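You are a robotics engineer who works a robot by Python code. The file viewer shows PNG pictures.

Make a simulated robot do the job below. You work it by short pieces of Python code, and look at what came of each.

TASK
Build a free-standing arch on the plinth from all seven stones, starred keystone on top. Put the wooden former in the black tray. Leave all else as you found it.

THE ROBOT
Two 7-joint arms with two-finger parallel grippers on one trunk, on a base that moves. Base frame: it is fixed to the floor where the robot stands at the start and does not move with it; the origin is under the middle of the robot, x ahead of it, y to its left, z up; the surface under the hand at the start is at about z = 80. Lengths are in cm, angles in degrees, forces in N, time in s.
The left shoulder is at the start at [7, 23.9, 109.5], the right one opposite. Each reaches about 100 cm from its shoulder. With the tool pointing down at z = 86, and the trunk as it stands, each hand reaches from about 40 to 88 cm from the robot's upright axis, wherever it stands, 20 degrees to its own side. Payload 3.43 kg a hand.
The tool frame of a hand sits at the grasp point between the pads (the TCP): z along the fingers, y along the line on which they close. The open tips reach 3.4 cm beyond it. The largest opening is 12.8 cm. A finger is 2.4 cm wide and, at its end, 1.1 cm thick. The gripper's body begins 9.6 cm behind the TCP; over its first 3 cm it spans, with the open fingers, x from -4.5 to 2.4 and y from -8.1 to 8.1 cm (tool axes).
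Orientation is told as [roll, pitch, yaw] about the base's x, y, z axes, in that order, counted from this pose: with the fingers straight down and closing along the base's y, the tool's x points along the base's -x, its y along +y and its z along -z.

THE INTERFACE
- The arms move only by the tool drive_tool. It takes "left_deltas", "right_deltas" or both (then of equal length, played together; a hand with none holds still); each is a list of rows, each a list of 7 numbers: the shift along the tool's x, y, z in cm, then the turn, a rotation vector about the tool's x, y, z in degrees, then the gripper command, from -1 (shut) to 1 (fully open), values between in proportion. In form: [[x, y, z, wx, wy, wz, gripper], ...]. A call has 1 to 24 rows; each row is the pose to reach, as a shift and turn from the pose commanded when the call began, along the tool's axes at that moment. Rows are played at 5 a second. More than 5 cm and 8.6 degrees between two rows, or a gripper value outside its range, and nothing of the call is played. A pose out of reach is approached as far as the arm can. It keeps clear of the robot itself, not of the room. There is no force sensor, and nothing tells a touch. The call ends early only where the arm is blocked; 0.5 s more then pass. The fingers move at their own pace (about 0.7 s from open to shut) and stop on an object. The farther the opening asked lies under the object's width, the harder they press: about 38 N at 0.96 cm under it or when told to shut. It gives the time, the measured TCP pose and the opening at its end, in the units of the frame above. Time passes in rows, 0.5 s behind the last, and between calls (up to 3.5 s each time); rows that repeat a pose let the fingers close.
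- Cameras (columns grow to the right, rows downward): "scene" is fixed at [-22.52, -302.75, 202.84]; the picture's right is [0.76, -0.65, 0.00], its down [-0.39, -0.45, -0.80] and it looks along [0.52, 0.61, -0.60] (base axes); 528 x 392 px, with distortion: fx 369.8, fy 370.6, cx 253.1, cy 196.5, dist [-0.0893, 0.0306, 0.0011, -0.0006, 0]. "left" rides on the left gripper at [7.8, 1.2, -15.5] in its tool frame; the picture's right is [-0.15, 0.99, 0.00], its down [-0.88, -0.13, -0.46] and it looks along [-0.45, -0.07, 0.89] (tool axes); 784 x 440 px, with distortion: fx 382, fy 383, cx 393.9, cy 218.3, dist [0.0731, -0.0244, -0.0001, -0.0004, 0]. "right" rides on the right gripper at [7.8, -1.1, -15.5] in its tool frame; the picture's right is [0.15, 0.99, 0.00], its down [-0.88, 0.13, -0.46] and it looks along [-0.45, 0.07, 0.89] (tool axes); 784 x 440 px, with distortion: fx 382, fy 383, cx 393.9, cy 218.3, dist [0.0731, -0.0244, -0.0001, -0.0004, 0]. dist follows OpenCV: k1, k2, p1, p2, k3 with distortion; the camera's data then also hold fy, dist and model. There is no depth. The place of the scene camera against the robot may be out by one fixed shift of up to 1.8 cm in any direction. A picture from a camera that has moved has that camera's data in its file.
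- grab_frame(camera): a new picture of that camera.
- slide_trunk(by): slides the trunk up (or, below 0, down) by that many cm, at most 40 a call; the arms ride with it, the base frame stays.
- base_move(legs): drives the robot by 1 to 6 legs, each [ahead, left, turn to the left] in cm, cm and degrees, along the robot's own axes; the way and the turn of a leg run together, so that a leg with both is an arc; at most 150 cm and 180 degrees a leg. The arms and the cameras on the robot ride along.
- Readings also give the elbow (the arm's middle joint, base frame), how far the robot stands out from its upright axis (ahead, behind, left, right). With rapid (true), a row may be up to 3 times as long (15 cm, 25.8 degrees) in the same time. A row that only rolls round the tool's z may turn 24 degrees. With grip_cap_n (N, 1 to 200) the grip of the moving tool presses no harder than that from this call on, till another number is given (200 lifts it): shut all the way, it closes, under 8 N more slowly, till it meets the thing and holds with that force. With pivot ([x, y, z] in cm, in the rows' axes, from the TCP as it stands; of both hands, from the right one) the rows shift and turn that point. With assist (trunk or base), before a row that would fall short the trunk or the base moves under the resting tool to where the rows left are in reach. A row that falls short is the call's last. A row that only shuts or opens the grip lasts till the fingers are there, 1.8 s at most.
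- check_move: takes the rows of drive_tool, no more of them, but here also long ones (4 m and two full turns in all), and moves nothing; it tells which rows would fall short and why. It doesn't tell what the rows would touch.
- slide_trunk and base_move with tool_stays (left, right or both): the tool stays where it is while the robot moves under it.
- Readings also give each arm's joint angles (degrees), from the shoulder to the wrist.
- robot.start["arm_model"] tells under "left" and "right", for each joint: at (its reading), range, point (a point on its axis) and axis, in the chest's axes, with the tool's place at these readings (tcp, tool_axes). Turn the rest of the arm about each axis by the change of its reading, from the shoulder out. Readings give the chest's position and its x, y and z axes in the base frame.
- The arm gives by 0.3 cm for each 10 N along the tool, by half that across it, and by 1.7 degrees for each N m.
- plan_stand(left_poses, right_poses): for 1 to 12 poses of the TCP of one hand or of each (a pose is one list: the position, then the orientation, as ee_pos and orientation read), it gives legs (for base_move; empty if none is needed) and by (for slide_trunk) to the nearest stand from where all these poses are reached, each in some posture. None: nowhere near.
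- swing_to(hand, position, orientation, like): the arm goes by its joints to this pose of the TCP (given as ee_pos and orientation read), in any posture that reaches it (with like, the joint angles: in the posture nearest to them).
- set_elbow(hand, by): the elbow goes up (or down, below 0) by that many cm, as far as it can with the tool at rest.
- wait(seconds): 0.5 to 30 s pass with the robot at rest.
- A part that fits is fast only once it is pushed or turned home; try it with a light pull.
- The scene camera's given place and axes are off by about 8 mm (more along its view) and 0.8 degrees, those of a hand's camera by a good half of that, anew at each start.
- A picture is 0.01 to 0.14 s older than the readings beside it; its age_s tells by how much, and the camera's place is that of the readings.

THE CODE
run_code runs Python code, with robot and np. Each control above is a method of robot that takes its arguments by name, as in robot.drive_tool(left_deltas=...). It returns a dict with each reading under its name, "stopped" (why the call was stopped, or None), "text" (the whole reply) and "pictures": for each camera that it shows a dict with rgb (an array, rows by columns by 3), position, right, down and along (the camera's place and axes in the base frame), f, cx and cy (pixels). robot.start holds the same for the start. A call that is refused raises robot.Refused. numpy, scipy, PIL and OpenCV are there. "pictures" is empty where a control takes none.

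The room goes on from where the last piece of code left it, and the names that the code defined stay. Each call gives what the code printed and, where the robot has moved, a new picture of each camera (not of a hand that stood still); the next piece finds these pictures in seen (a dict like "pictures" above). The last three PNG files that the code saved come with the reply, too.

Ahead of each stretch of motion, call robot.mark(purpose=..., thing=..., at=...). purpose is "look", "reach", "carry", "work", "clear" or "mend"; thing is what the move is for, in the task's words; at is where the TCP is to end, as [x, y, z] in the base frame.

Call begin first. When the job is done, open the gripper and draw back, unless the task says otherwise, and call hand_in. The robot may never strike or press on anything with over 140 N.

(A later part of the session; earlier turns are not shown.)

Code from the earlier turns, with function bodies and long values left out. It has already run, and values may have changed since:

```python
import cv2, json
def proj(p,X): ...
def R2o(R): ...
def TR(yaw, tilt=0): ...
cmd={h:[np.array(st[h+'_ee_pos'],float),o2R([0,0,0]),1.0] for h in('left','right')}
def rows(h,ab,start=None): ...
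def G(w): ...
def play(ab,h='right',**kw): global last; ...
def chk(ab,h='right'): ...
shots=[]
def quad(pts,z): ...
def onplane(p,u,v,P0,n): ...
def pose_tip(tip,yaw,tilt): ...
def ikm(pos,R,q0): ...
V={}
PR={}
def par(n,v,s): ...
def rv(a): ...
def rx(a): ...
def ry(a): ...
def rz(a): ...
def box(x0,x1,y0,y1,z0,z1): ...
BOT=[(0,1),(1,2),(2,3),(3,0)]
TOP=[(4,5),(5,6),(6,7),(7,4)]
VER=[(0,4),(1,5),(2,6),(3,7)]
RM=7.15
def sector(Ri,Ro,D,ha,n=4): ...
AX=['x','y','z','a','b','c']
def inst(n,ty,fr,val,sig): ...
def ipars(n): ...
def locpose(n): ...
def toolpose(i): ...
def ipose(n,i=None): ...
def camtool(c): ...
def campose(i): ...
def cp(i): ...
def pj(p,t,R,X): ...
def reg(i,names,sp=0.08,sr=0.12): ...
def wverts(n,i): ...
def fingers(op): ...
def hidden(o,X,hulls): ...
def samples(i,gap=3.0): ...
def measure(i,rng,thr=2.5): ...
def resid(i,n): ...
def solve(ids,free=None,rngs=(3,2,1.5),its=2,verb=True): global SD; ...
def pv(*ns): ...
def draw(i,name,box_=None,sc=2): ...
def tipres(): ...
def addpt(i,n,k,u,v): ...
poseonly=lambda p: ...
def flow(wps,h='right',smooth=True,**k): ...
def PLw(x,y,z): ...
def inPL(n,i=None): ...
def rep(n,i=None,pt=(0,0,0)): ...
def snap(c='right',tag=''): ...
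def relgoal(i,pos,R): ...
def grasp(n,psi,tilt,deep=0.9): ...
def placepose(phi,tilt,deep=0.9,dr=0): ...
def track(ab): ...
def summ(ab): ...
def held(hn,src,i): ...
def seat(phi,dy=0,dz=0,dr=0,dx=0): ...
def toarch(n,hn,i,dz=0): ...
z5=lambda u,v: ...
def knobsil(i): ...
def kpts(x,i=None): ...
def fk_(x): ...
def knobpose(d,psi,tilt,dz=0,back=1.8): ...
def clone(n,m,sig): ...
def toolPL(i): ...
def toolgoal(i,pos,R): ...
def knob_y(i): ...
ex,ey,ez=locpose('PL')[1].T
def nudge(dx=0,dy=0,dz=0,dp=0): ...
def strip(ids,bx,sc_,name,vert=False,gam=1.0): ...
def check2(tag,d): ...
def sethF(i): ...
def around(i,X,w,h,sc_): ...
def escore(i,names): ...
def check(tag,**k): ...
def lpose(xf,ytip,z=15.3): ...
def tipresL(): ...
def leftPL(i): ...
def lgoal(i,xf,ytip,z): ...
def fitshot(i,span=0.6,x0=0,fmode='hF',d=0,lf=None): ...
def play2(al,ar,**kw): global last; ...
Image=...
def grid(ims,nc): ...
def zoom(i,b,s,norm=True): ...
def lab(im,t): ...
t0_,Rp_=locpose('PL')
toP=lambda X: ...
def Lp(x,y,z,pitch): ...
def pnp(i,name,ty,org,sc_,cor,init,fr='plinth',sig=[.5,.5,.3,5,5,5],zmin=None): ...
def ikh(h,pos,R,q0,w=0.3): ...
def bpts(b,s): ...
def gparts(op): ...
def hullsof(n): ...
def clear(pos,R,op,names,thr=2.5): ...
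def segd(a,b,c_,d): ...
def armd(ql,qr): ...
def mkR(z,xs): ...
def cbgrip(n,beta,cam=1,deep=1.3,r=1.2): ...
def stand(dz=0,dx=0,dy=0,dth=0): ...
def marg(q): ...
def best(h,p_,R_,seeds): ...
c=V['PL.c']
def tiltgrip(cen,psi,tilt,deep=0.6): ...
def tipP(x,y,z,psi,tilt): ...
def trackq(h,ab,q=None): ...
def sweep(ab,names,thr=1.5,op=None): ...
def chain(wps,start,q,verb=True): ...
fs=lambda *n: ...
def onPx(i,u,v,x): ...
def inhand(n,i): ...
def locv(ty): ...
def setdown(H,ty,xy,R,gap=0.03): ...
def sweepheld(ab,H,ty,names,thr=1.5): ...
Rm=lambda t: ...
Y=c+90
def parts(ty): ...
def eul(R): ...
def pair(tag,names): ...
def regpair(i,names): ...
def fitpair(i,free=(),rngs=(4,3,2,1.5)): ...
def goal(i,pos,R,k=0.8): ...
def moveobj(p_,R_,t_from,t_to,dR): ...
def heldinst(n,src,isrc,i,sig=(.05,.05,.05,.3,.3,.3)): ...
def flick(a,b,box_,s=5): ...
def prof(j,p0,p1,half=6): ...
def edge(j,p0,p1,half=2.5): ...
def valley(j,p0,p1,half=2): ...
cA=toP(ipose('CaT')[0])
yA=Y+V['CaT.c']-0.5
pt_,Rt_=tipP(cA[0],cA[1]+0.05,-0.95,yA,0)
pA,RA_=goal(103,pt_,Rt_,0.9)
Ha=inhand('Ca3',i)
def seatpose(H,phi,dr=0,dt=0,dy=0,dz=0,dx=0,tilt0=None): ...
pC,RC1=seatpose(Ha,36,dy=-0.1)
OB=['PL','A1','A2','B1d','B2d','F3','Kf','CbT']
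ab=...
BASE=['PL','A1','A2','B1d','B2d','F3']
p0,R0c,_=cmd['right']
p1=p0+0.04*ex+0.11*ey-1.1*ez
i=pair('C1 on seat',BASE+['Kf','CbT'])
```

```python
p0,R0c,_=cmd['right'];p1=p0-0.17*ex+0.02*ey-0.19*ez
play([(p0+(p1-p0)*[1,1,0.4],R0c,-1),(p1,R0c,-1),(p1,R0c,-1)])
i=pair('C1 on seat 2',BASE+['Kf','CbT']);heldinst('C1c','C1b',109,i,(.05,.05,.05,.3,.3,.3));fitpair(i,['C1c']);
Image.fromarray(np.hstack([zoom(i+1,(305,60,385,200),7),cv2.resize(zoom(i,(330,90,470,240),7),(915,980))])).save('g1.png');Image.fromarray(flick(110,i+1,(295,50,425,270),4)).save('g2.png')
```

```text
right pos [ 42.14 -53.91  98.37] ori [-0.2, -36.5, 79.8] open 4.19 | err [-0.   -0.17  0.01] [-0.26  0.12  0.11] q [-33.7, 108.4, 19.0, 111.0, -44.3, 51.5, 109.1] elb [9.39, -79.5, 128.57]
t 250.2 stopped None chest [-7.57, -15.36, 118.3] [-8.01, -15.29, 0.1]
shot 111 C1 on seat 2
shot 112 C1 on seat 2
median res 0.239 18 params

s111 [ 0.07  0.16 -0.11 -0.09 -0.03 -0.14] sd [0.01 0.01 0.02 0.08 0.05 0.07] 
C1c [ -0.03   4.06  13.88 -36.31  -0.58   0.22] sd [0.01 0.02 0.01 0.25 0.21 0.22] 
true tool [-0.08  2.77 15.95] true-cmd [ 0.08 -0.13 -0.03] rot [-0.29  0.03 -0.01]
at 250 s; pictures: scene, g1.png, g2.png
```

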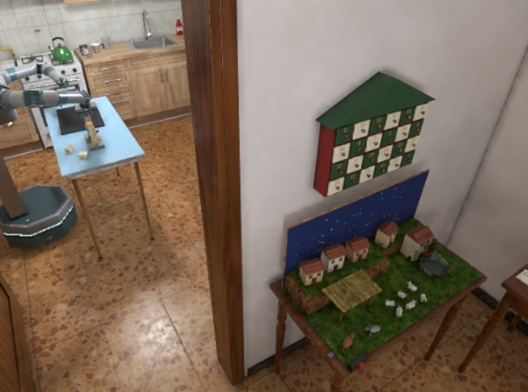

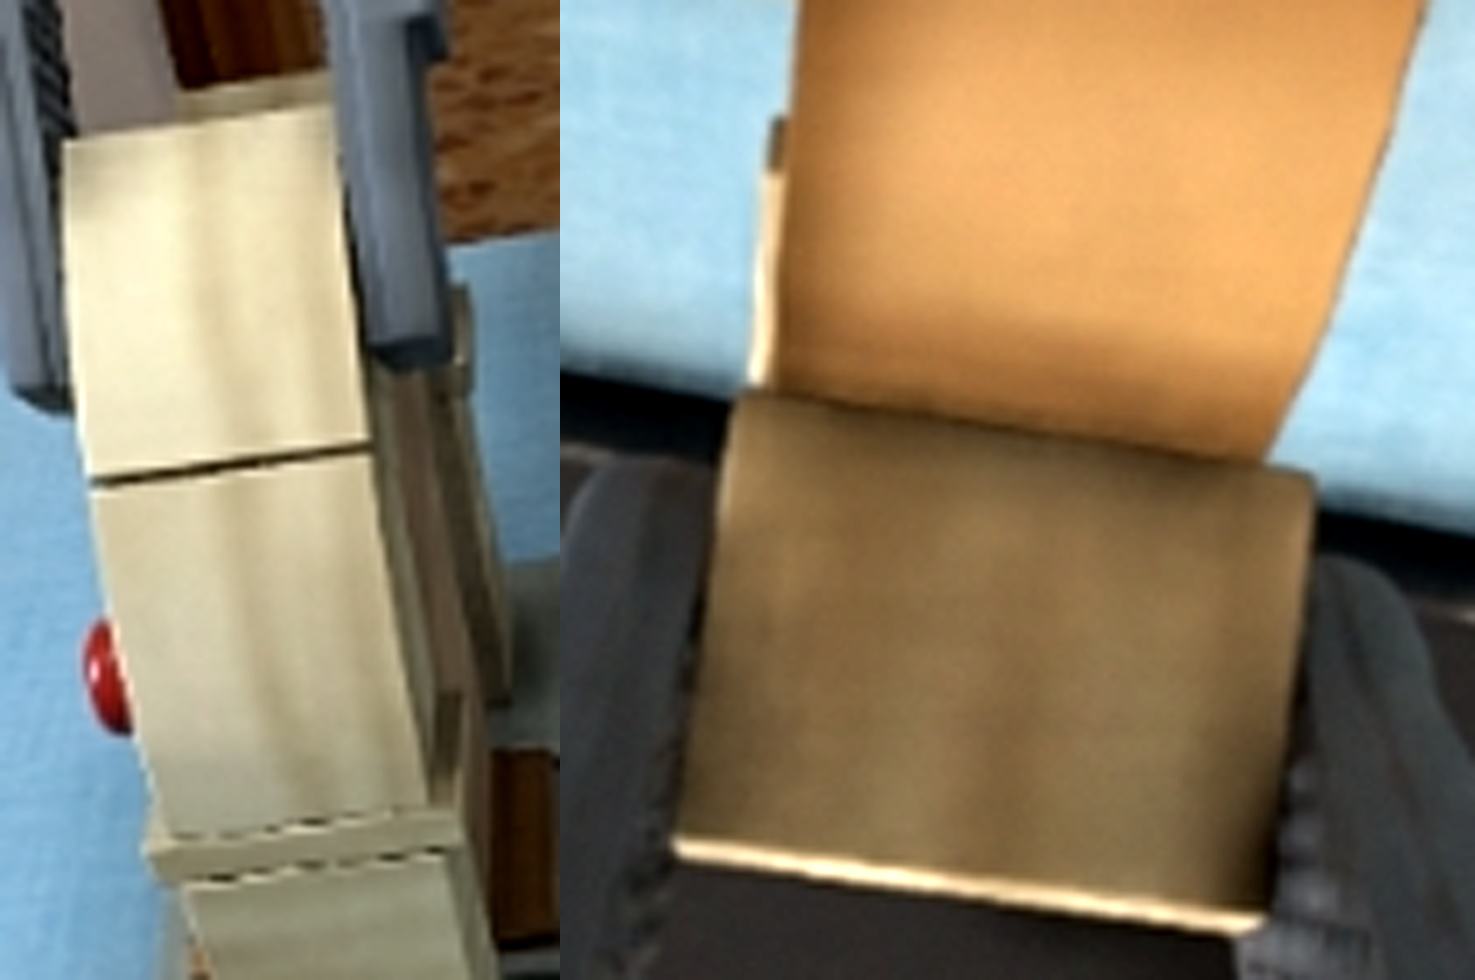

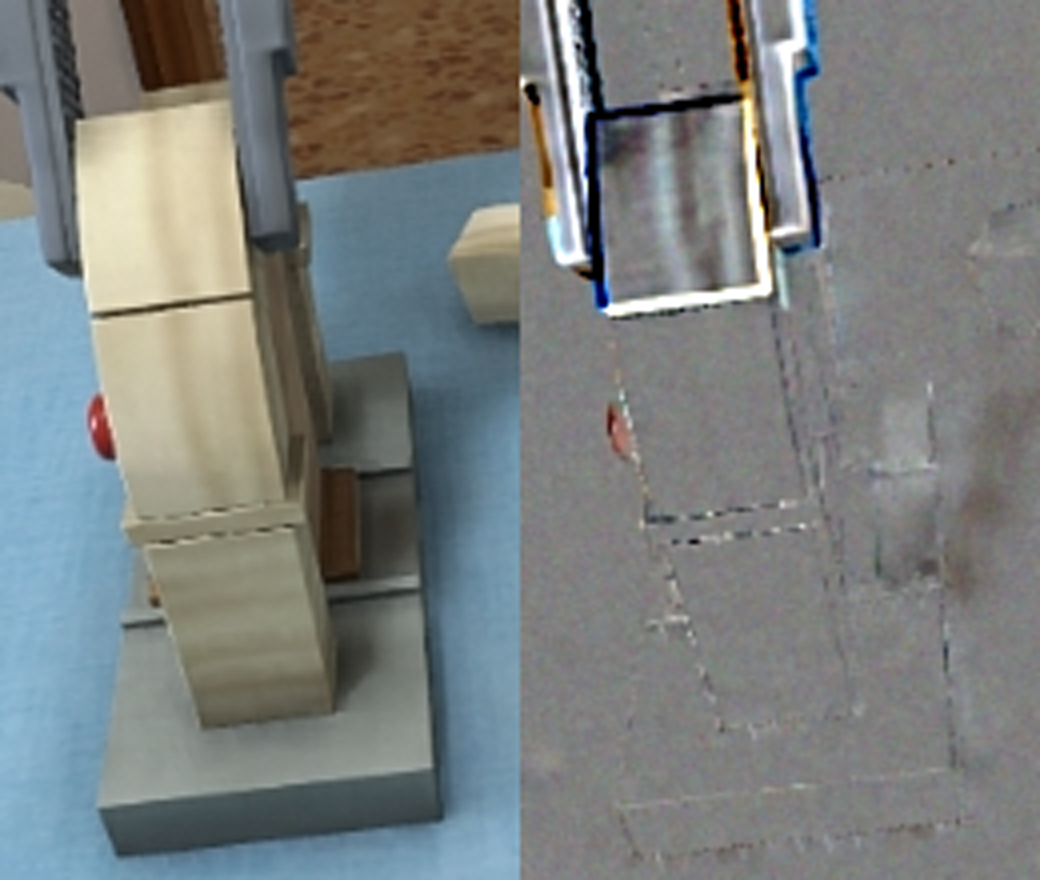

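```python
p0,R0c,_=cmd['right'];p1=p0-0.1*ez+0.01*ey
inst('C1d','vous','plinth',[-0.02,4.06,13.73,-35.8,0,0],[.08,.08,.08,.8,.3,.5]);BASE=['PL','A1','A2','B1d','B2d','F3','C1d']
ab0=[(p1,R0c,-1),(p1,R0c,-1),(p1,R0c,-1),(p1,R0c,G(4.7)),(p1,R0c,G(5.8))]
sv=list(cmd['right']);cmd['right']=list(ab0[-1])
cB=toP(ipose('CbT')[0]);yB=V['CbT.c']+c+270
ab1=flow([(p1-R0c[:,2]*4.5,R0c,G(6),2.3),(*tipP(-6.5,-4,18.5,Y+18,26),G(6)),(*tipP(-10.3,-14.5,11,yB-12,7),G(6.2)),(*tipP(cB[0],cB[1],4.5,yB,0),G(6.2),3.2)])
cmd['right']=sv;OB=BASE+['Kf','CbT'];sweep(ab1,OB,2.0)
txt=robot.check_move(right_deltas=rows('right',ab0+ab1+[(*tipP(cB[0],cB[1],-1.3,yB,0),0)]))['text'];print(txt,len(ab0+ab1));summ(ab0+ab1)
if 'every row' in txt:
    robot.mark(purpose='reach',thing='wedge stone',at=list(map(float,tipP(cB[0],cB[1],-1.3,yB,0)[0])))
    play(ab0+ab1)
    i=pair('above Cb',BASE+['Kf','CbT'])
    for k_,s_ in zip(AX,[.3,.3,.05,.5,.5,3]): PR['CbT.'+k_]=(V['CbT.'+k_],s_)
    fitpair(i,['CbT','C1d']);draw(i,'g1.png',None,1.5);Image.fromarray(np.hstack([zoom(112,(305,60,395,240),6),zoom(i+1,(305,60,395,240),6)])).save('g2.png')
```

```text
clearances {'fing/B1d': (1.67, 0), 'fing/F3': (0.96, 0), 'fing/C1d': (0.37, 2)}
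every row is in reach 21
n 21 end q [ -20.   69.   31.  120. -103.  107.   48.] maxerr 0.0 elbow end [ -3. -80. 105.] lowest [ -3. -80. 105.]
right pos [ 28.5  -72.69  90.08] ori [-0.1, 0.0, 150.2] open 6.17 | err [-0.04 -0.16 -0.19] [ 0.09 -0.05 -0.25] q [-29.5, 73.1, 36.1, 120.0, -100.3, 101.7, 49.2] elb [-3.77, -80.44, 107.62]
t 255.2 stopped None chest [-7.59, -15.34, 118.05] [-8.01, -15.29, -0.0]
shot 113 above Cb
shot 114 above Cb
median res 0.232 24 params

s113 [ 0.09 -0.08  0.21  0.3   0.2   0.08] sd [0.01 0.02 0.02 0.09 0.05 0.05] 
CbT [ -10.25  -18.01   -0.42    0.05    0.53 -110.01] sd [0.02 0.02 0.03 0.34 0.43 0.21] 
C1d [ -0.05   4.04  13.73 -34.91   0.07  -0.02] sd [0.02 0.07 0.04 0.53 0.26 0.36] 
true tool [-10.2  -18.27   7.85] true-cmd [ 0.05 -0.27 -0.05] rot [ 0.28  0.15 -0.11]
at 255 s; pictures: scene, right, g1.png, g2.png
```

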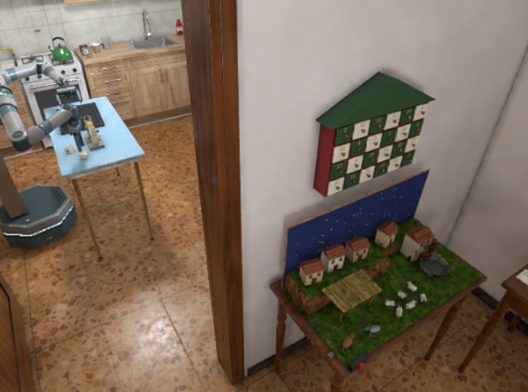

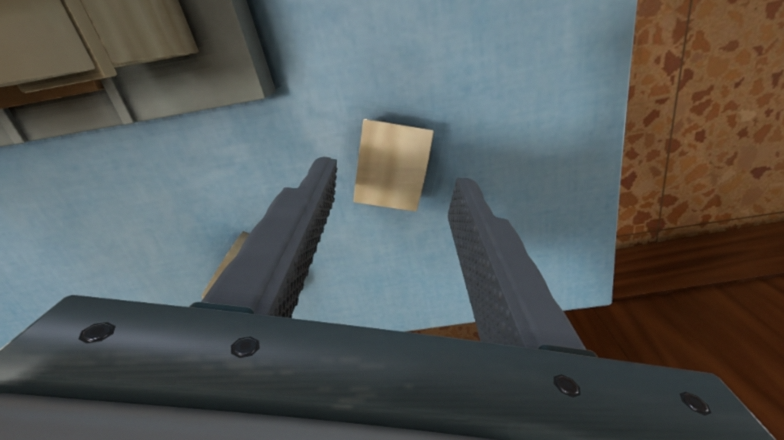

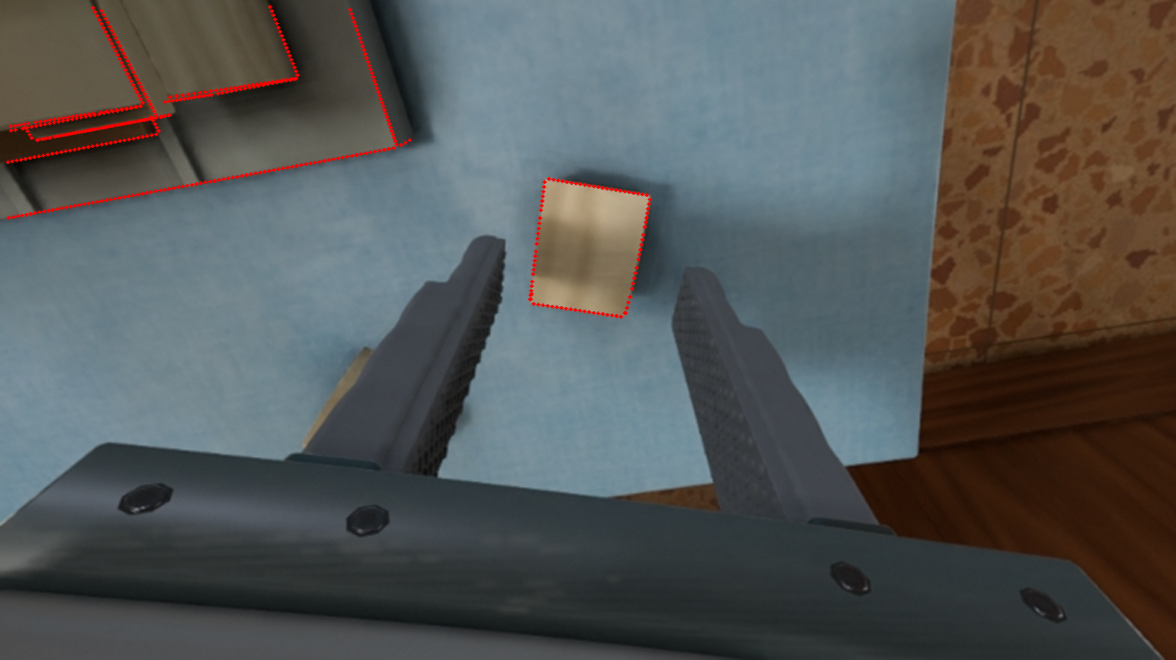

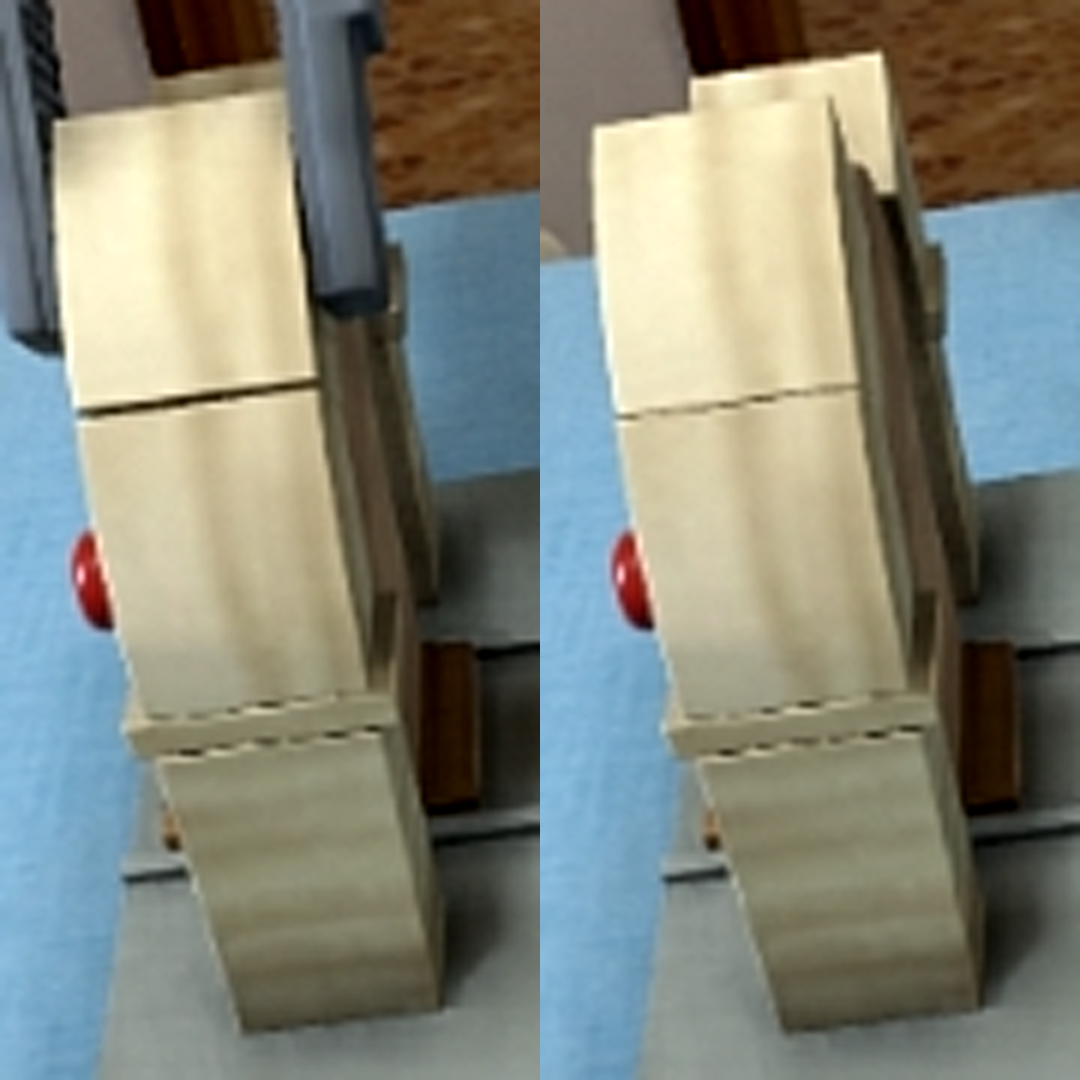

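```python
cB=toP(ipose('CbT')[0]);yB=V['CbT.c']+c+270
pt_,Rt_=tipP(cB[0],cB[1],-1.25,yB,0);pA,RA_=goal(113,pt_,Rt_,0.9);print(clear(pt_,Rt_,5.4,BASE+['Kf'],4))
ab=flow([(pA,RA_,G(5.4),1.8)])+[(pA,RA_,-1)]
robot.mark(purpose='reach',thing='wedge stone',at=list(map(float,pA)))
play(ab,grip_cap_n=20)
inst('Cb4','vous','plinth',[cB[0],cB[1],-0.45,0,0,V['CbT.c']],[.2,.2,.04,.3,.3,2]);i=pair('Cb gripped',BASE+['Kf','Cb4']);fitpair(i,['Cb4']);draw(i,'g1.png',(150,0,600,330),2)
Hb=inhand('Cb4',i);print(Hb)
pC,RC2=seatpose(Hb,-36,dy=0.1);print(toP(pC),R2o(RC2))
p0,R0c,_=cmd['right'];OB=BASE+['Kf']
ab=flow([(p0+[0,0,7],R0c,-1,3.5),(*tipP(-7.5,-13,15,Y+42,14),-1),(pC+[0,0,5]-1.5*ex-1.8*ey,rz(10)@rv(-4*ex)@RC2,-1),(pC+[0,0,1.0]-0.15*ey,RC2,-1,2)])
sweep(ab,OB,2.0,op=4.2);sweepheld(ab,Hb,'vous',OB,2.5);chk(ab+[(pC,RC2,-1)]);summ(ab)
```

```text
{'fing/table': 1.1, 'fing/PL': 3.05, 'body/A2': 3.8, 'body/B2d': 3.15}
right pos [ 28.43 -72.48  84.5 ] ori [0.1, 0.1, 149.6] open 4.16 | err [-0.1  -0.18 -0.07] [ 0.14  0.06 -0.36] q [-30.0, 71.6, 28.3, 118.9, -105.7, 94.9, 49.3] elb [-4.69, -80.1, 106.47]
t 257.7 stopped None chest [-7.59, -15.35, 118.04] [-8.01, -15.29, 0.1]
shot 115 Cb gripped
shot 116 Cb gripped
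median res 0.2 18 params

s115 [ 0.13 -0.13  0.05 -0.16 -0.11 -0.11] sd [0.01 0.02 0.04 0.13 0.08 0.07] 
Cb4 [ -10.28  -17.92   -0.45    0.06   -0.05 -110.  ] sd [0.02 0.02 0.03 0.22 0.27 0.17] 
true tool [-10.32 -17.91   2.2 ] true-cmd [-0.02 -0.13 -0.  ] rot [-0.08 -0.05 -0.27]
(array([ 0.02, -0.01,  2.65]), array([[ 0.,  1.,  0.],
       [ 1., -0.,  0.],
       [ 0.,  0., -1.]]))
[-0.01 -5.63 15.89] [  0.33 -35.77  79.64]
clearances {'fing/table': (1.83, 0), 'fing/B2d': (1.55, 16), 'fing/F3': (1.73, 16)}
held clearances {'B2d': (0.69, 16), 'F3': (0.78, 16)}
every row is in reach
n 17 end q [-35.  97.  30. 101. -51.  70. 107.] maxerr 0.0 elbow end [  5. -81. 122.] lowest [ -4. -80. 107.]
at 258 s; pictures: scene, right, g1.png
```

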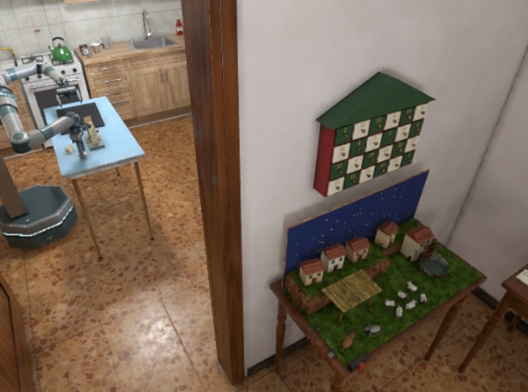

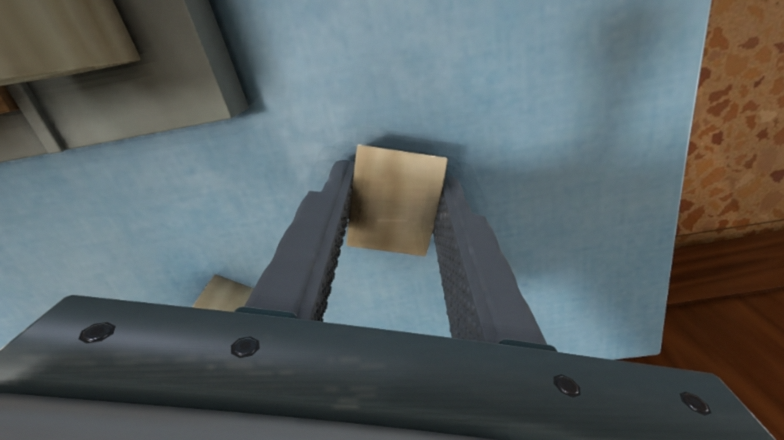

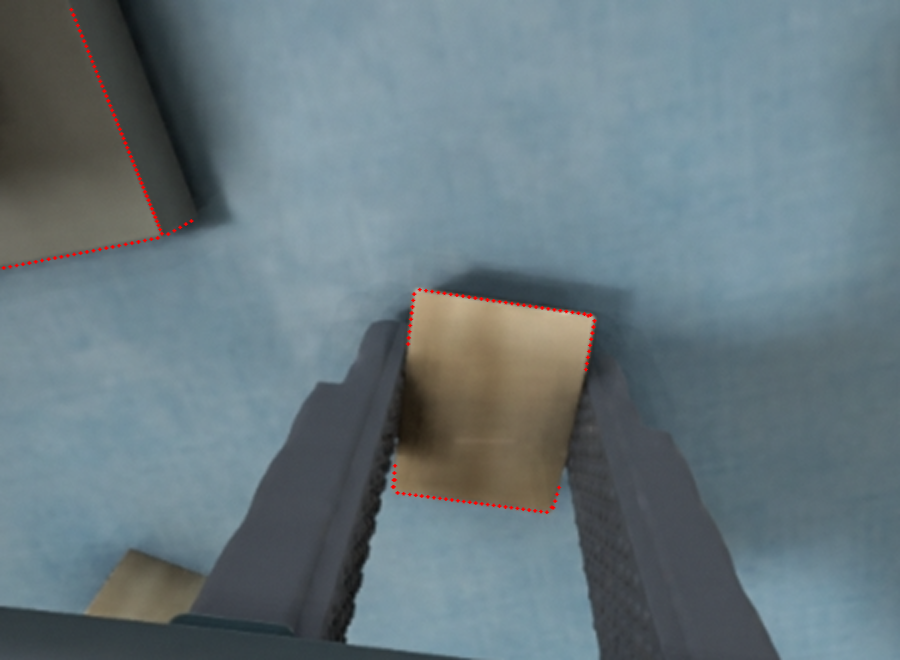

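```python
ab=flow([(p0+[0,0,7],R0c,-1,3.5),(*tipP(-7.5,-13,15,Y+42,14),-1),(pC+[0,0,5]-1.5*ex-1.8*ey,rz(10)@rv(-4*ex)@RC2,-1),(pC+[0,0,1.1]+0.05*ey,RC2,-1,2)])
robot.mark(purpose='carry',thing='wedge stone',at=list(map(float,pC)))
play(ab)
i=pair('C2 over',BASE+['Kf']);heldinst('C2a','Cb4',115,i,(.06,.06,.06,.3,.3,.3));fitpair(i,['C2a','B2d']);print(inhand('C2a',i));draw(i,'g1.png',(280,0,520,300),3);draw(i+1,'g2.png',(280,20,430,250),4)
```

```text
right pos [ 40.9  -62.29  99.33] ori [0.2, -35.7, 79.8] open 4.16 | err [ 0.09 -0.18 -0.04] [-0.09 -0.09  0.08] q [-32.1, 97.3, 26.7, 102.3, -51.1, 69.8, 107.3] elb [4.83, -81.61, 122.6]
t 261.6 stopped None chest [-7.61, -15.47, 118.19] [-8.01, -15.29, 0.1]
shot 117 C2 over
shot 118 C2 over
median res 0.195 24 params

s117 [-0.07 -0.05 -0.09 -0.1  -0.19 -0.03] sd [0.01 0.01 0.01 0.06 0.03 0.04] 
C2a [   0.1    -4.24   14.78  -35.83    0.08 -180.03] sd [0.01 0.03 0.01 0.23 0.2  0.2 ] 
B2d [-0.07 -6.7  10.16 72.27 -0.39 -0.15] sd [0.01 0.02 0.03 0.19 0.22 0.31] 
true tool [ 0.08 -5.7  16.91] true-cmd [ 0.09 -0.12 -0.08] rot [-0.15 -0.18  0.04]
(array([ 0.05, -0.02,  2.58]), array([[ 0.,  1.,  0.],
       [ 1., -0.,  0.],
       [ 0.,  0., -1.]]))
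at 262 s; pictures: scene, right, g1.png, g2.png
```

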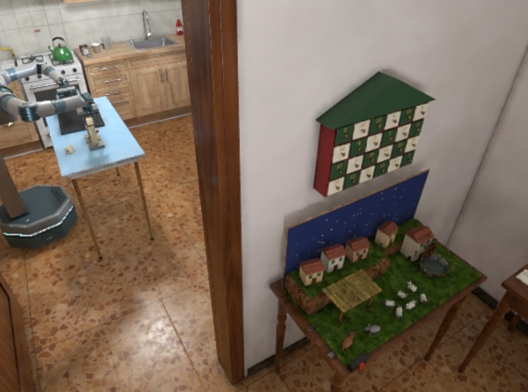

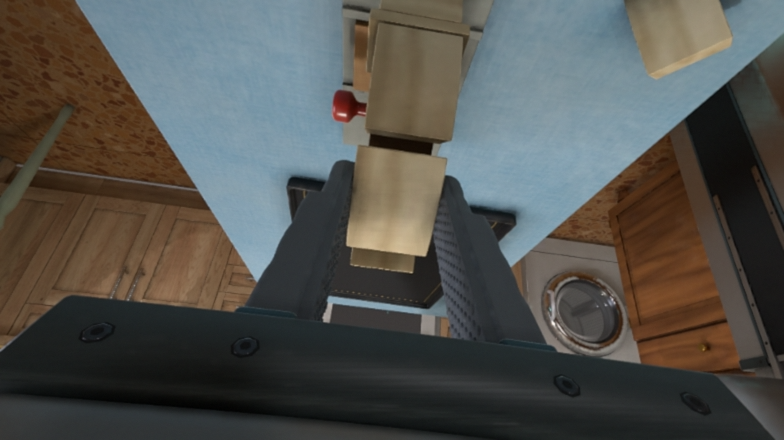

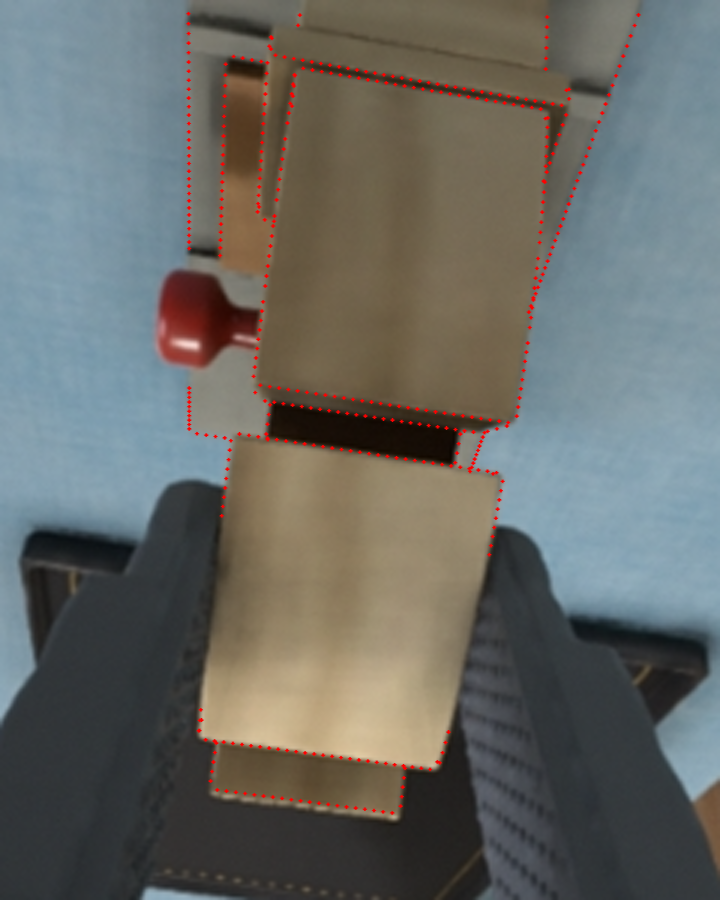

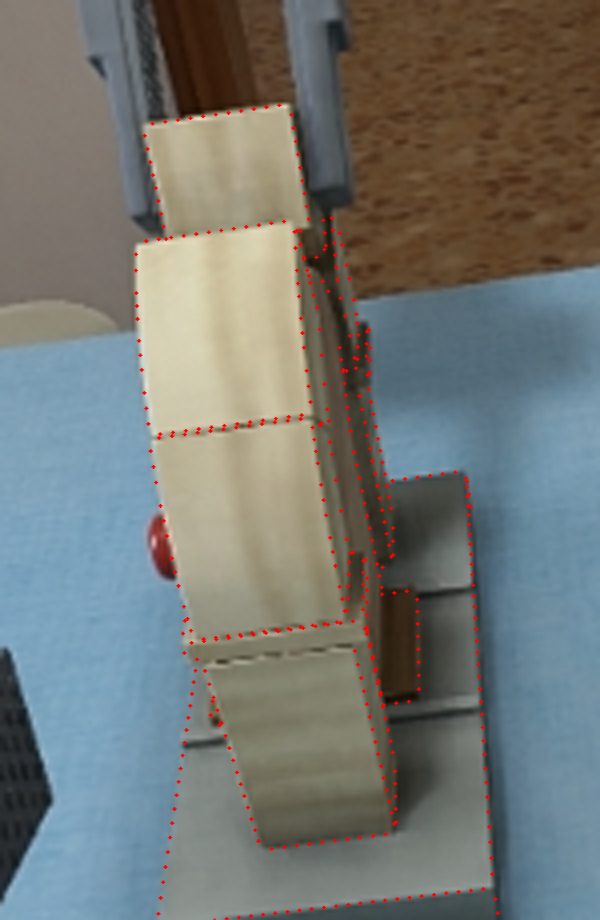

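```python
p0,R0c,_=cmd['right'];p1=p0-0.17*ex+0.12*ey-0.95*ez
play(flow([(p1+0.5*ez,R0c,-1,0.3),(p1,R0c,-1,0.25)])+[(p1,R0c,-1)])
i=pair('C2 on seat',BASE+['Kf']);heldinst('C2b','C2a',117,i,(.05,.05,.05,.3,.3,.3));fitpair(i,['C2b']);
Image.fromarray(np.hstack([zoom(i+1,(305,40,385,180),7),cv2.resize(zoom(i,(330,10,490,280),5),(580,980))])).save('g1.png')
```

```text
right pos [ 40.51 -62.13  98.44] ori [0.2, -35.7, 79.8] open 4.16 | err [-0.15 -0.17  0.02] [-0.09 -0.09  0.08] q [-32.5, 96.8, 26.1, 102.9, -51.7, 68.8, 107.1] elb [4.93, -81.59, 121.99]
t 263.2 stopped None chest [-7.63, -15.49, 118.19] [-8.01, -15.29, 0.1]
shot 119 C2 on seat
shot 120 C2 on seat
median res 0.212 18 params

s119 [ 0.05  0.02 -0.06 -0.09 -0.1  -0.05] sd [0.01 0.01 0.01 0.05 0.02 0.03] 
C2b [ -0.19  -4.13  13.87 -35.7    0.18 179.93] sd [0.01 0.03 0.01 0.23 0.21 0.2 ] 
true tool [-0.21 -5.6  15.99] true-cmd [-0.03 -0.14 -0.05] rot [-0.06 -0.21  0.06]
at 263 s; pictures: scene, right, g1.png
```

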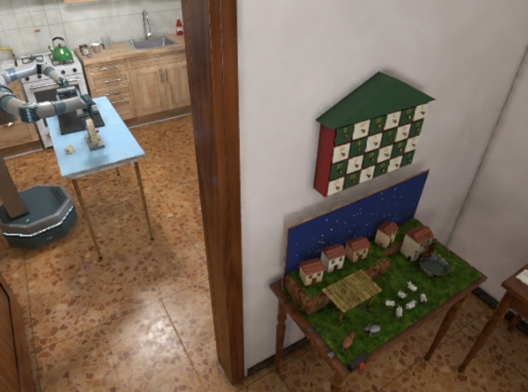

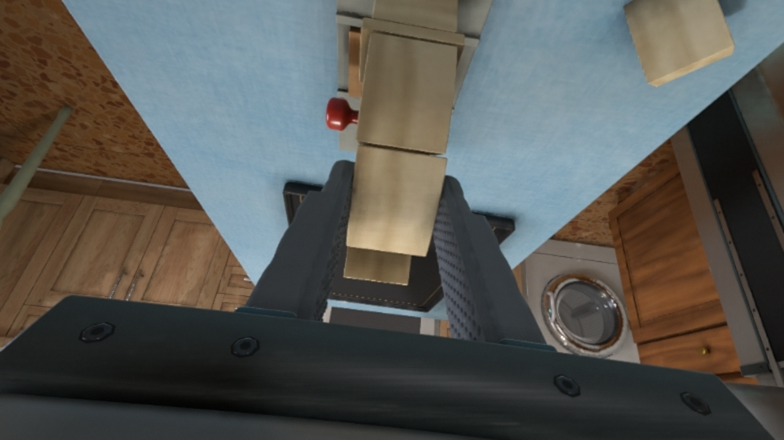

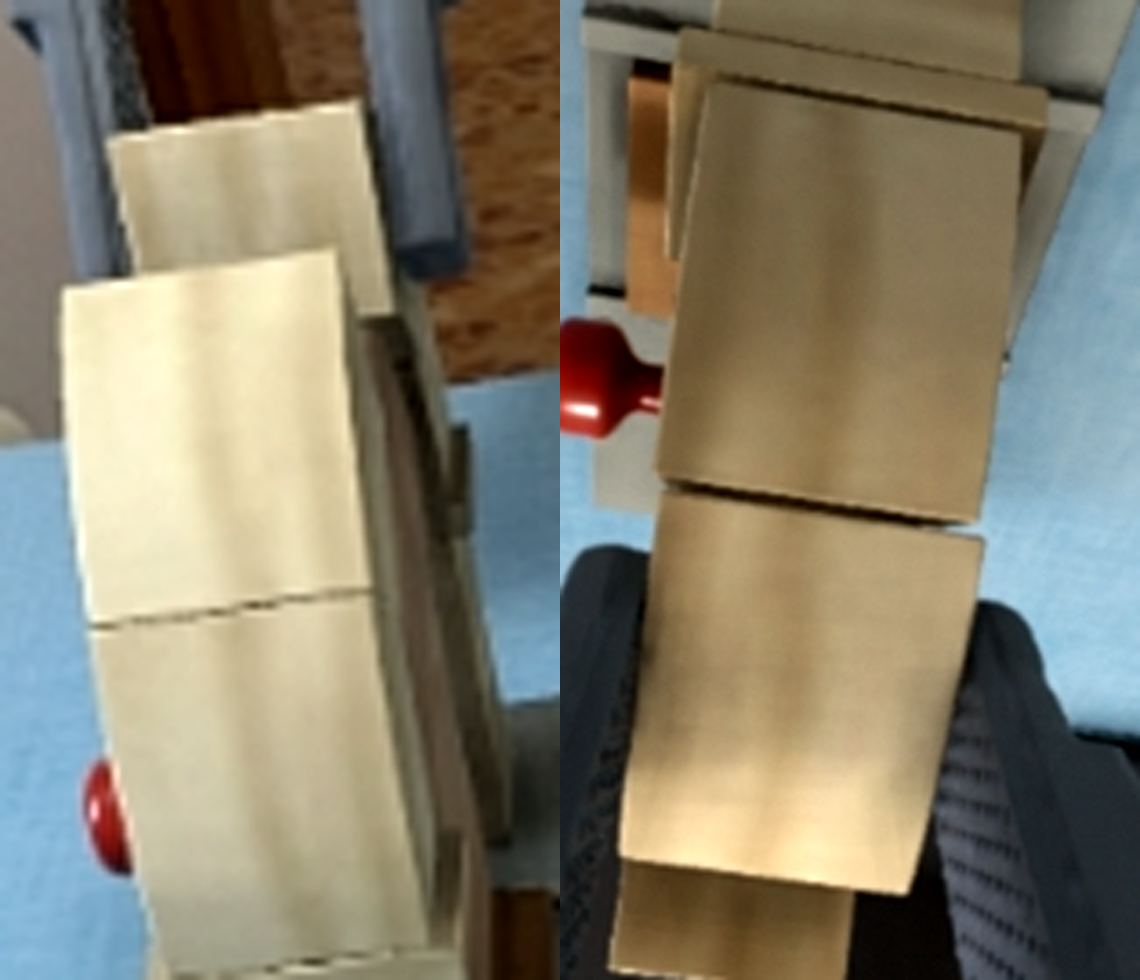

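```python
p0,R0c,_=cmd['right'];p1=p0+0.17*ex-0.07*ez
play([(p1+0.04*ez,R0c,-1),(p1,R0c,-1),(p1,R0c,-1)])
i=pair('C2 flush',BASE+['Kf']);heldinst('C2c','C2b',119,i,(.05,.05,.05,.3,.3,.3));fitpair(i,['C2c']);
Image.fromarray(np.hstack([zoom(i+1,(305,40,385,180),7),cv2.resize(zoom(i,(330,10,490,280),5),(580,980))])).save('g1.png')
```

```text
right pos [ 40.78 -62.13  98.39] ori [0.2, -35.7, 79.9] open 4.16 | err [-0.05 -0.14  0.04] [-0.09 -0.09  0.18] q [-37.0, 96.5, 30.7, 102.6, -52.2, 68.9, 107.2] elb [4.85, -81.42, 122.28]
t 264.0 stopped None chest [-7.59, -15.16, 118.3] [-8.01, -15.29, -0.0]
shot 121 C2 flush
shot 122 C2 flush
median res 0.224 18 params

s121 [ 0.06 -0.02  0.04  0.08 -0.24  0.04] sd [0.01 0.01 0.01 0.05 0.02 0.03] 
C2c [  0.01  -4.1   13.82 -35.44   0.2  179.88] sd [0.01 0.03 0.01 0.22 0.21 0.2 ] 
true tool [-0.01 -5.58 15.94] true-cmd [-0.01 -0.12 -0.03] rot [-0.05 -0.26  0.07]
at 264 s; pictures: scene, g1.png
```

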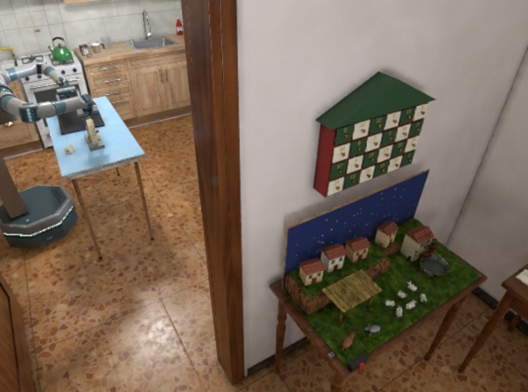

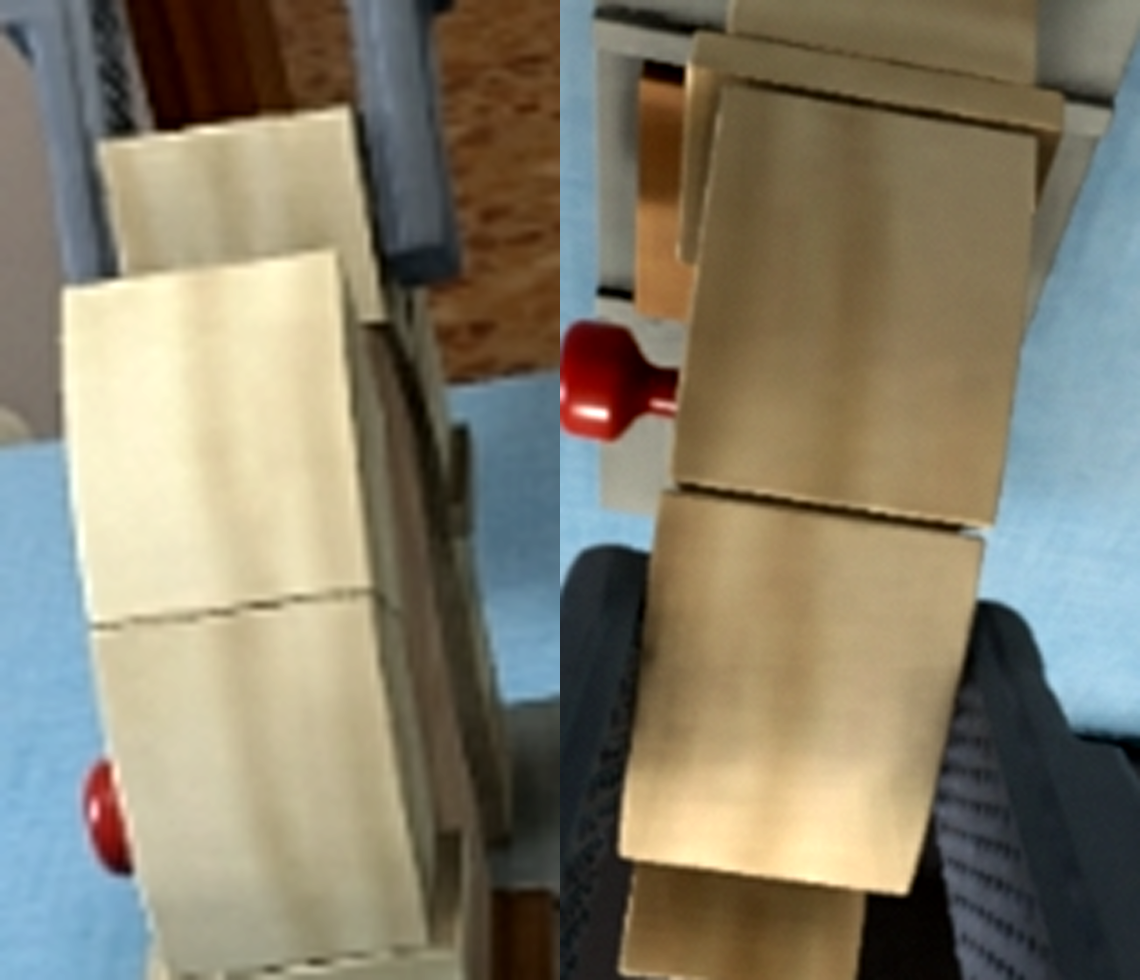

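```python
p0,R0c,_=cmd['right'];p1=p0-0.06*ez-0.05*ex
inst('C2d','vous','plinth',[-0.01,-4.08,13.73,35.5,0,0],[.08,.08,.08,.8,.3,.5]);BASE=['PL','A1','A2','B1d','B2d','F3','C1d','C2d']
ab0=[(p1,R0c,-1),(p1,R0c,-1),(p1,R0c,-1),(p1,R0c,G(4.7)),(p1,R0c,G(5.8))]
sv=list(cmd['right']);cmd['right']=list(ab0[-1])
tK,RK=ipose('Kf');yK=V['Kf.c']+c+90;rh=RK[:,2]*[1,1,0];rh/=np.linalg.norm(rh)
pKg,RKg=tiltgrip(tK+RK[:,2]*0.65,yK,36,0.9);print(clear(pKg,RKg,5.6,BASE,4))
ab1=flow([(p1-R0c[:,2]*4.5,R0c,G(6),2.3),(*tipP(-9,-8,17,Y+15,36),G(6)),(*tipP(-18,-6,12,yK-8,36),G(6.2)),(pKg-2*rh+[0,0,6.0],RKg,G(6.2),3.2)])
cmd['right']=sv;OB=BASE+['Kf'];sweep(ab1,OB,3.5)
txt=robot.check_move(right_deltas=rows('right',ab0+ab1+[(pKg,RKg,0)]))['text'];print(txt,len(ab0+ab1));summ(ab0+ab1+[(pKg,RKg,0)])
```

```text
{'fing/table': 0.91, 'body/A2': 1.98, 'body/B2d': 1.26, 'body/F3': 1.96, 'body/C2d': 1.25, 'cam/A2': 2.85, 'cam/B2d': 2.98, 'cam/C2d': 3.37}
clearances {'fing/B2d': (1.1, 0), 'fing/F3': (1.21, 0), 'fing/C2d': (0.75, 0), 'body/C2d': (3.14, 12), 'fing/Kf': (2.19, 13)}
every row is in reach 19
n 20 end q [-53.  99.  23. 110. -60.  74.  60.] maxerr 0.0 elbow end [  7. -81. 121.] lowest [ -1. -82. 114.]
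at 264 s; pictures: scene
```

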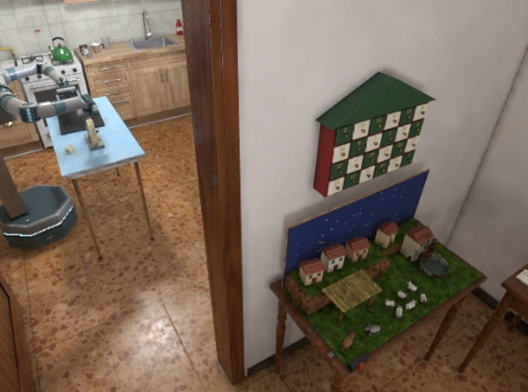

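```python
robot.mark(purpose='reach',thing='starred keystone',at=list(map(float,pKg)))
play(ab0+ab1)
i=pair('above K',BASE+['Kf']);fitpair(i,['Kf','C2d','C1d','B2d']);draw(i,'g1.png',None,1.5)
im=cv2.resize(shots[i+1]['p']['rgb'][0:275,280:600],None,fx=4,fy=4,interpolation=cv2.INTER_CUBIC);tp,tR=toolpose(i)
for b_,col in(((-4.5,2.4,-8.1,8.1,-12.6,-9.6),(255,0,0)),((-6,2.4,-6.5,6.5,-17,-12.6),(0,255,0)),((4,10.5,-3.5,3.5,-19.5,-14.3),(255,255,0))):
    U=(proj(cp(i+1),box(*b_)@tR.T+tp)-[280,0]+.5)*4
    for a_,b2 in BOT+TOP+VER: cv2.line(im,tuple(U[a_].astype(int).tolist()),tuple(U[b2].astype(int).tolist()),col,1,cv2.LINE_AA)
Image.fromarray(im).save('g2.png')
sweep(flow([(pKg,RKg,G(5.5),1.0)]),BASE,3)
```

```text
right pos [ 23.32 -59.23  90.38] ori [0.1, -36.0, 132.1] open 6.19 | err [-0.1  -0.22 -0.01] [-0.05  0.06 -0.12] q [-31.0, 89.7, 16.9, 117.6, -62.3, 88.0, 71.6] elb [1.87, -81.8, 117.4]
t 268.9 stopped None chest [-7.62, -15.12, 118.29] [-8.01, -15.29, -0.0]
shot 123 above K
shot 124 above K
median res 0.21 36 params

s123 [ 0.2  -0.09 -0.01 -0.03 -0.04  0.02] sd [0.07 0.14 0.1  0.24 0.24 0.24] 
Kf [-17.74  -5.55  -0.21  72.31  -0.02  51.46] sd [0.04 0.15 0.1  0.3  0.32 0.45] 
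C2d [ 0.01 -4.1  13.79 35.78 -0.03 -0.04] sd [0.03 0.07 0.04 0.73 0.27 0.4 ] 
C1d [ -0.05   4.06  13.67 -34.81   0.09  -0.03] sd [0.02 0.07 0.04 0.5  0.26 0.36] 
B2d [-0.05 -6.76 10.28 72.61  0.33 -0.45] sd [0.03 0.15 0.09 0.5  0.44 0.57] 
true tool [-17.6   -5.85   8.17] true-cmd [ 0.06 -0.26  0.15] rot [-0.12  0.06 -0.2 ]
clearances {'body/B2d': (1.21, 8), 'body/C2d': (1.27, 8), 'body/F3': (1.96, 8), 'fing/table': (0.91, 8), 'body/A2': (1.98, 8), 'cam/B2d': (2.9, 8), 'cam/C2d': (2.91, 6), 'cam/A2': (2.85, 8)}
at 269 s; pictures: scene, right, g1.png, g2.png
```

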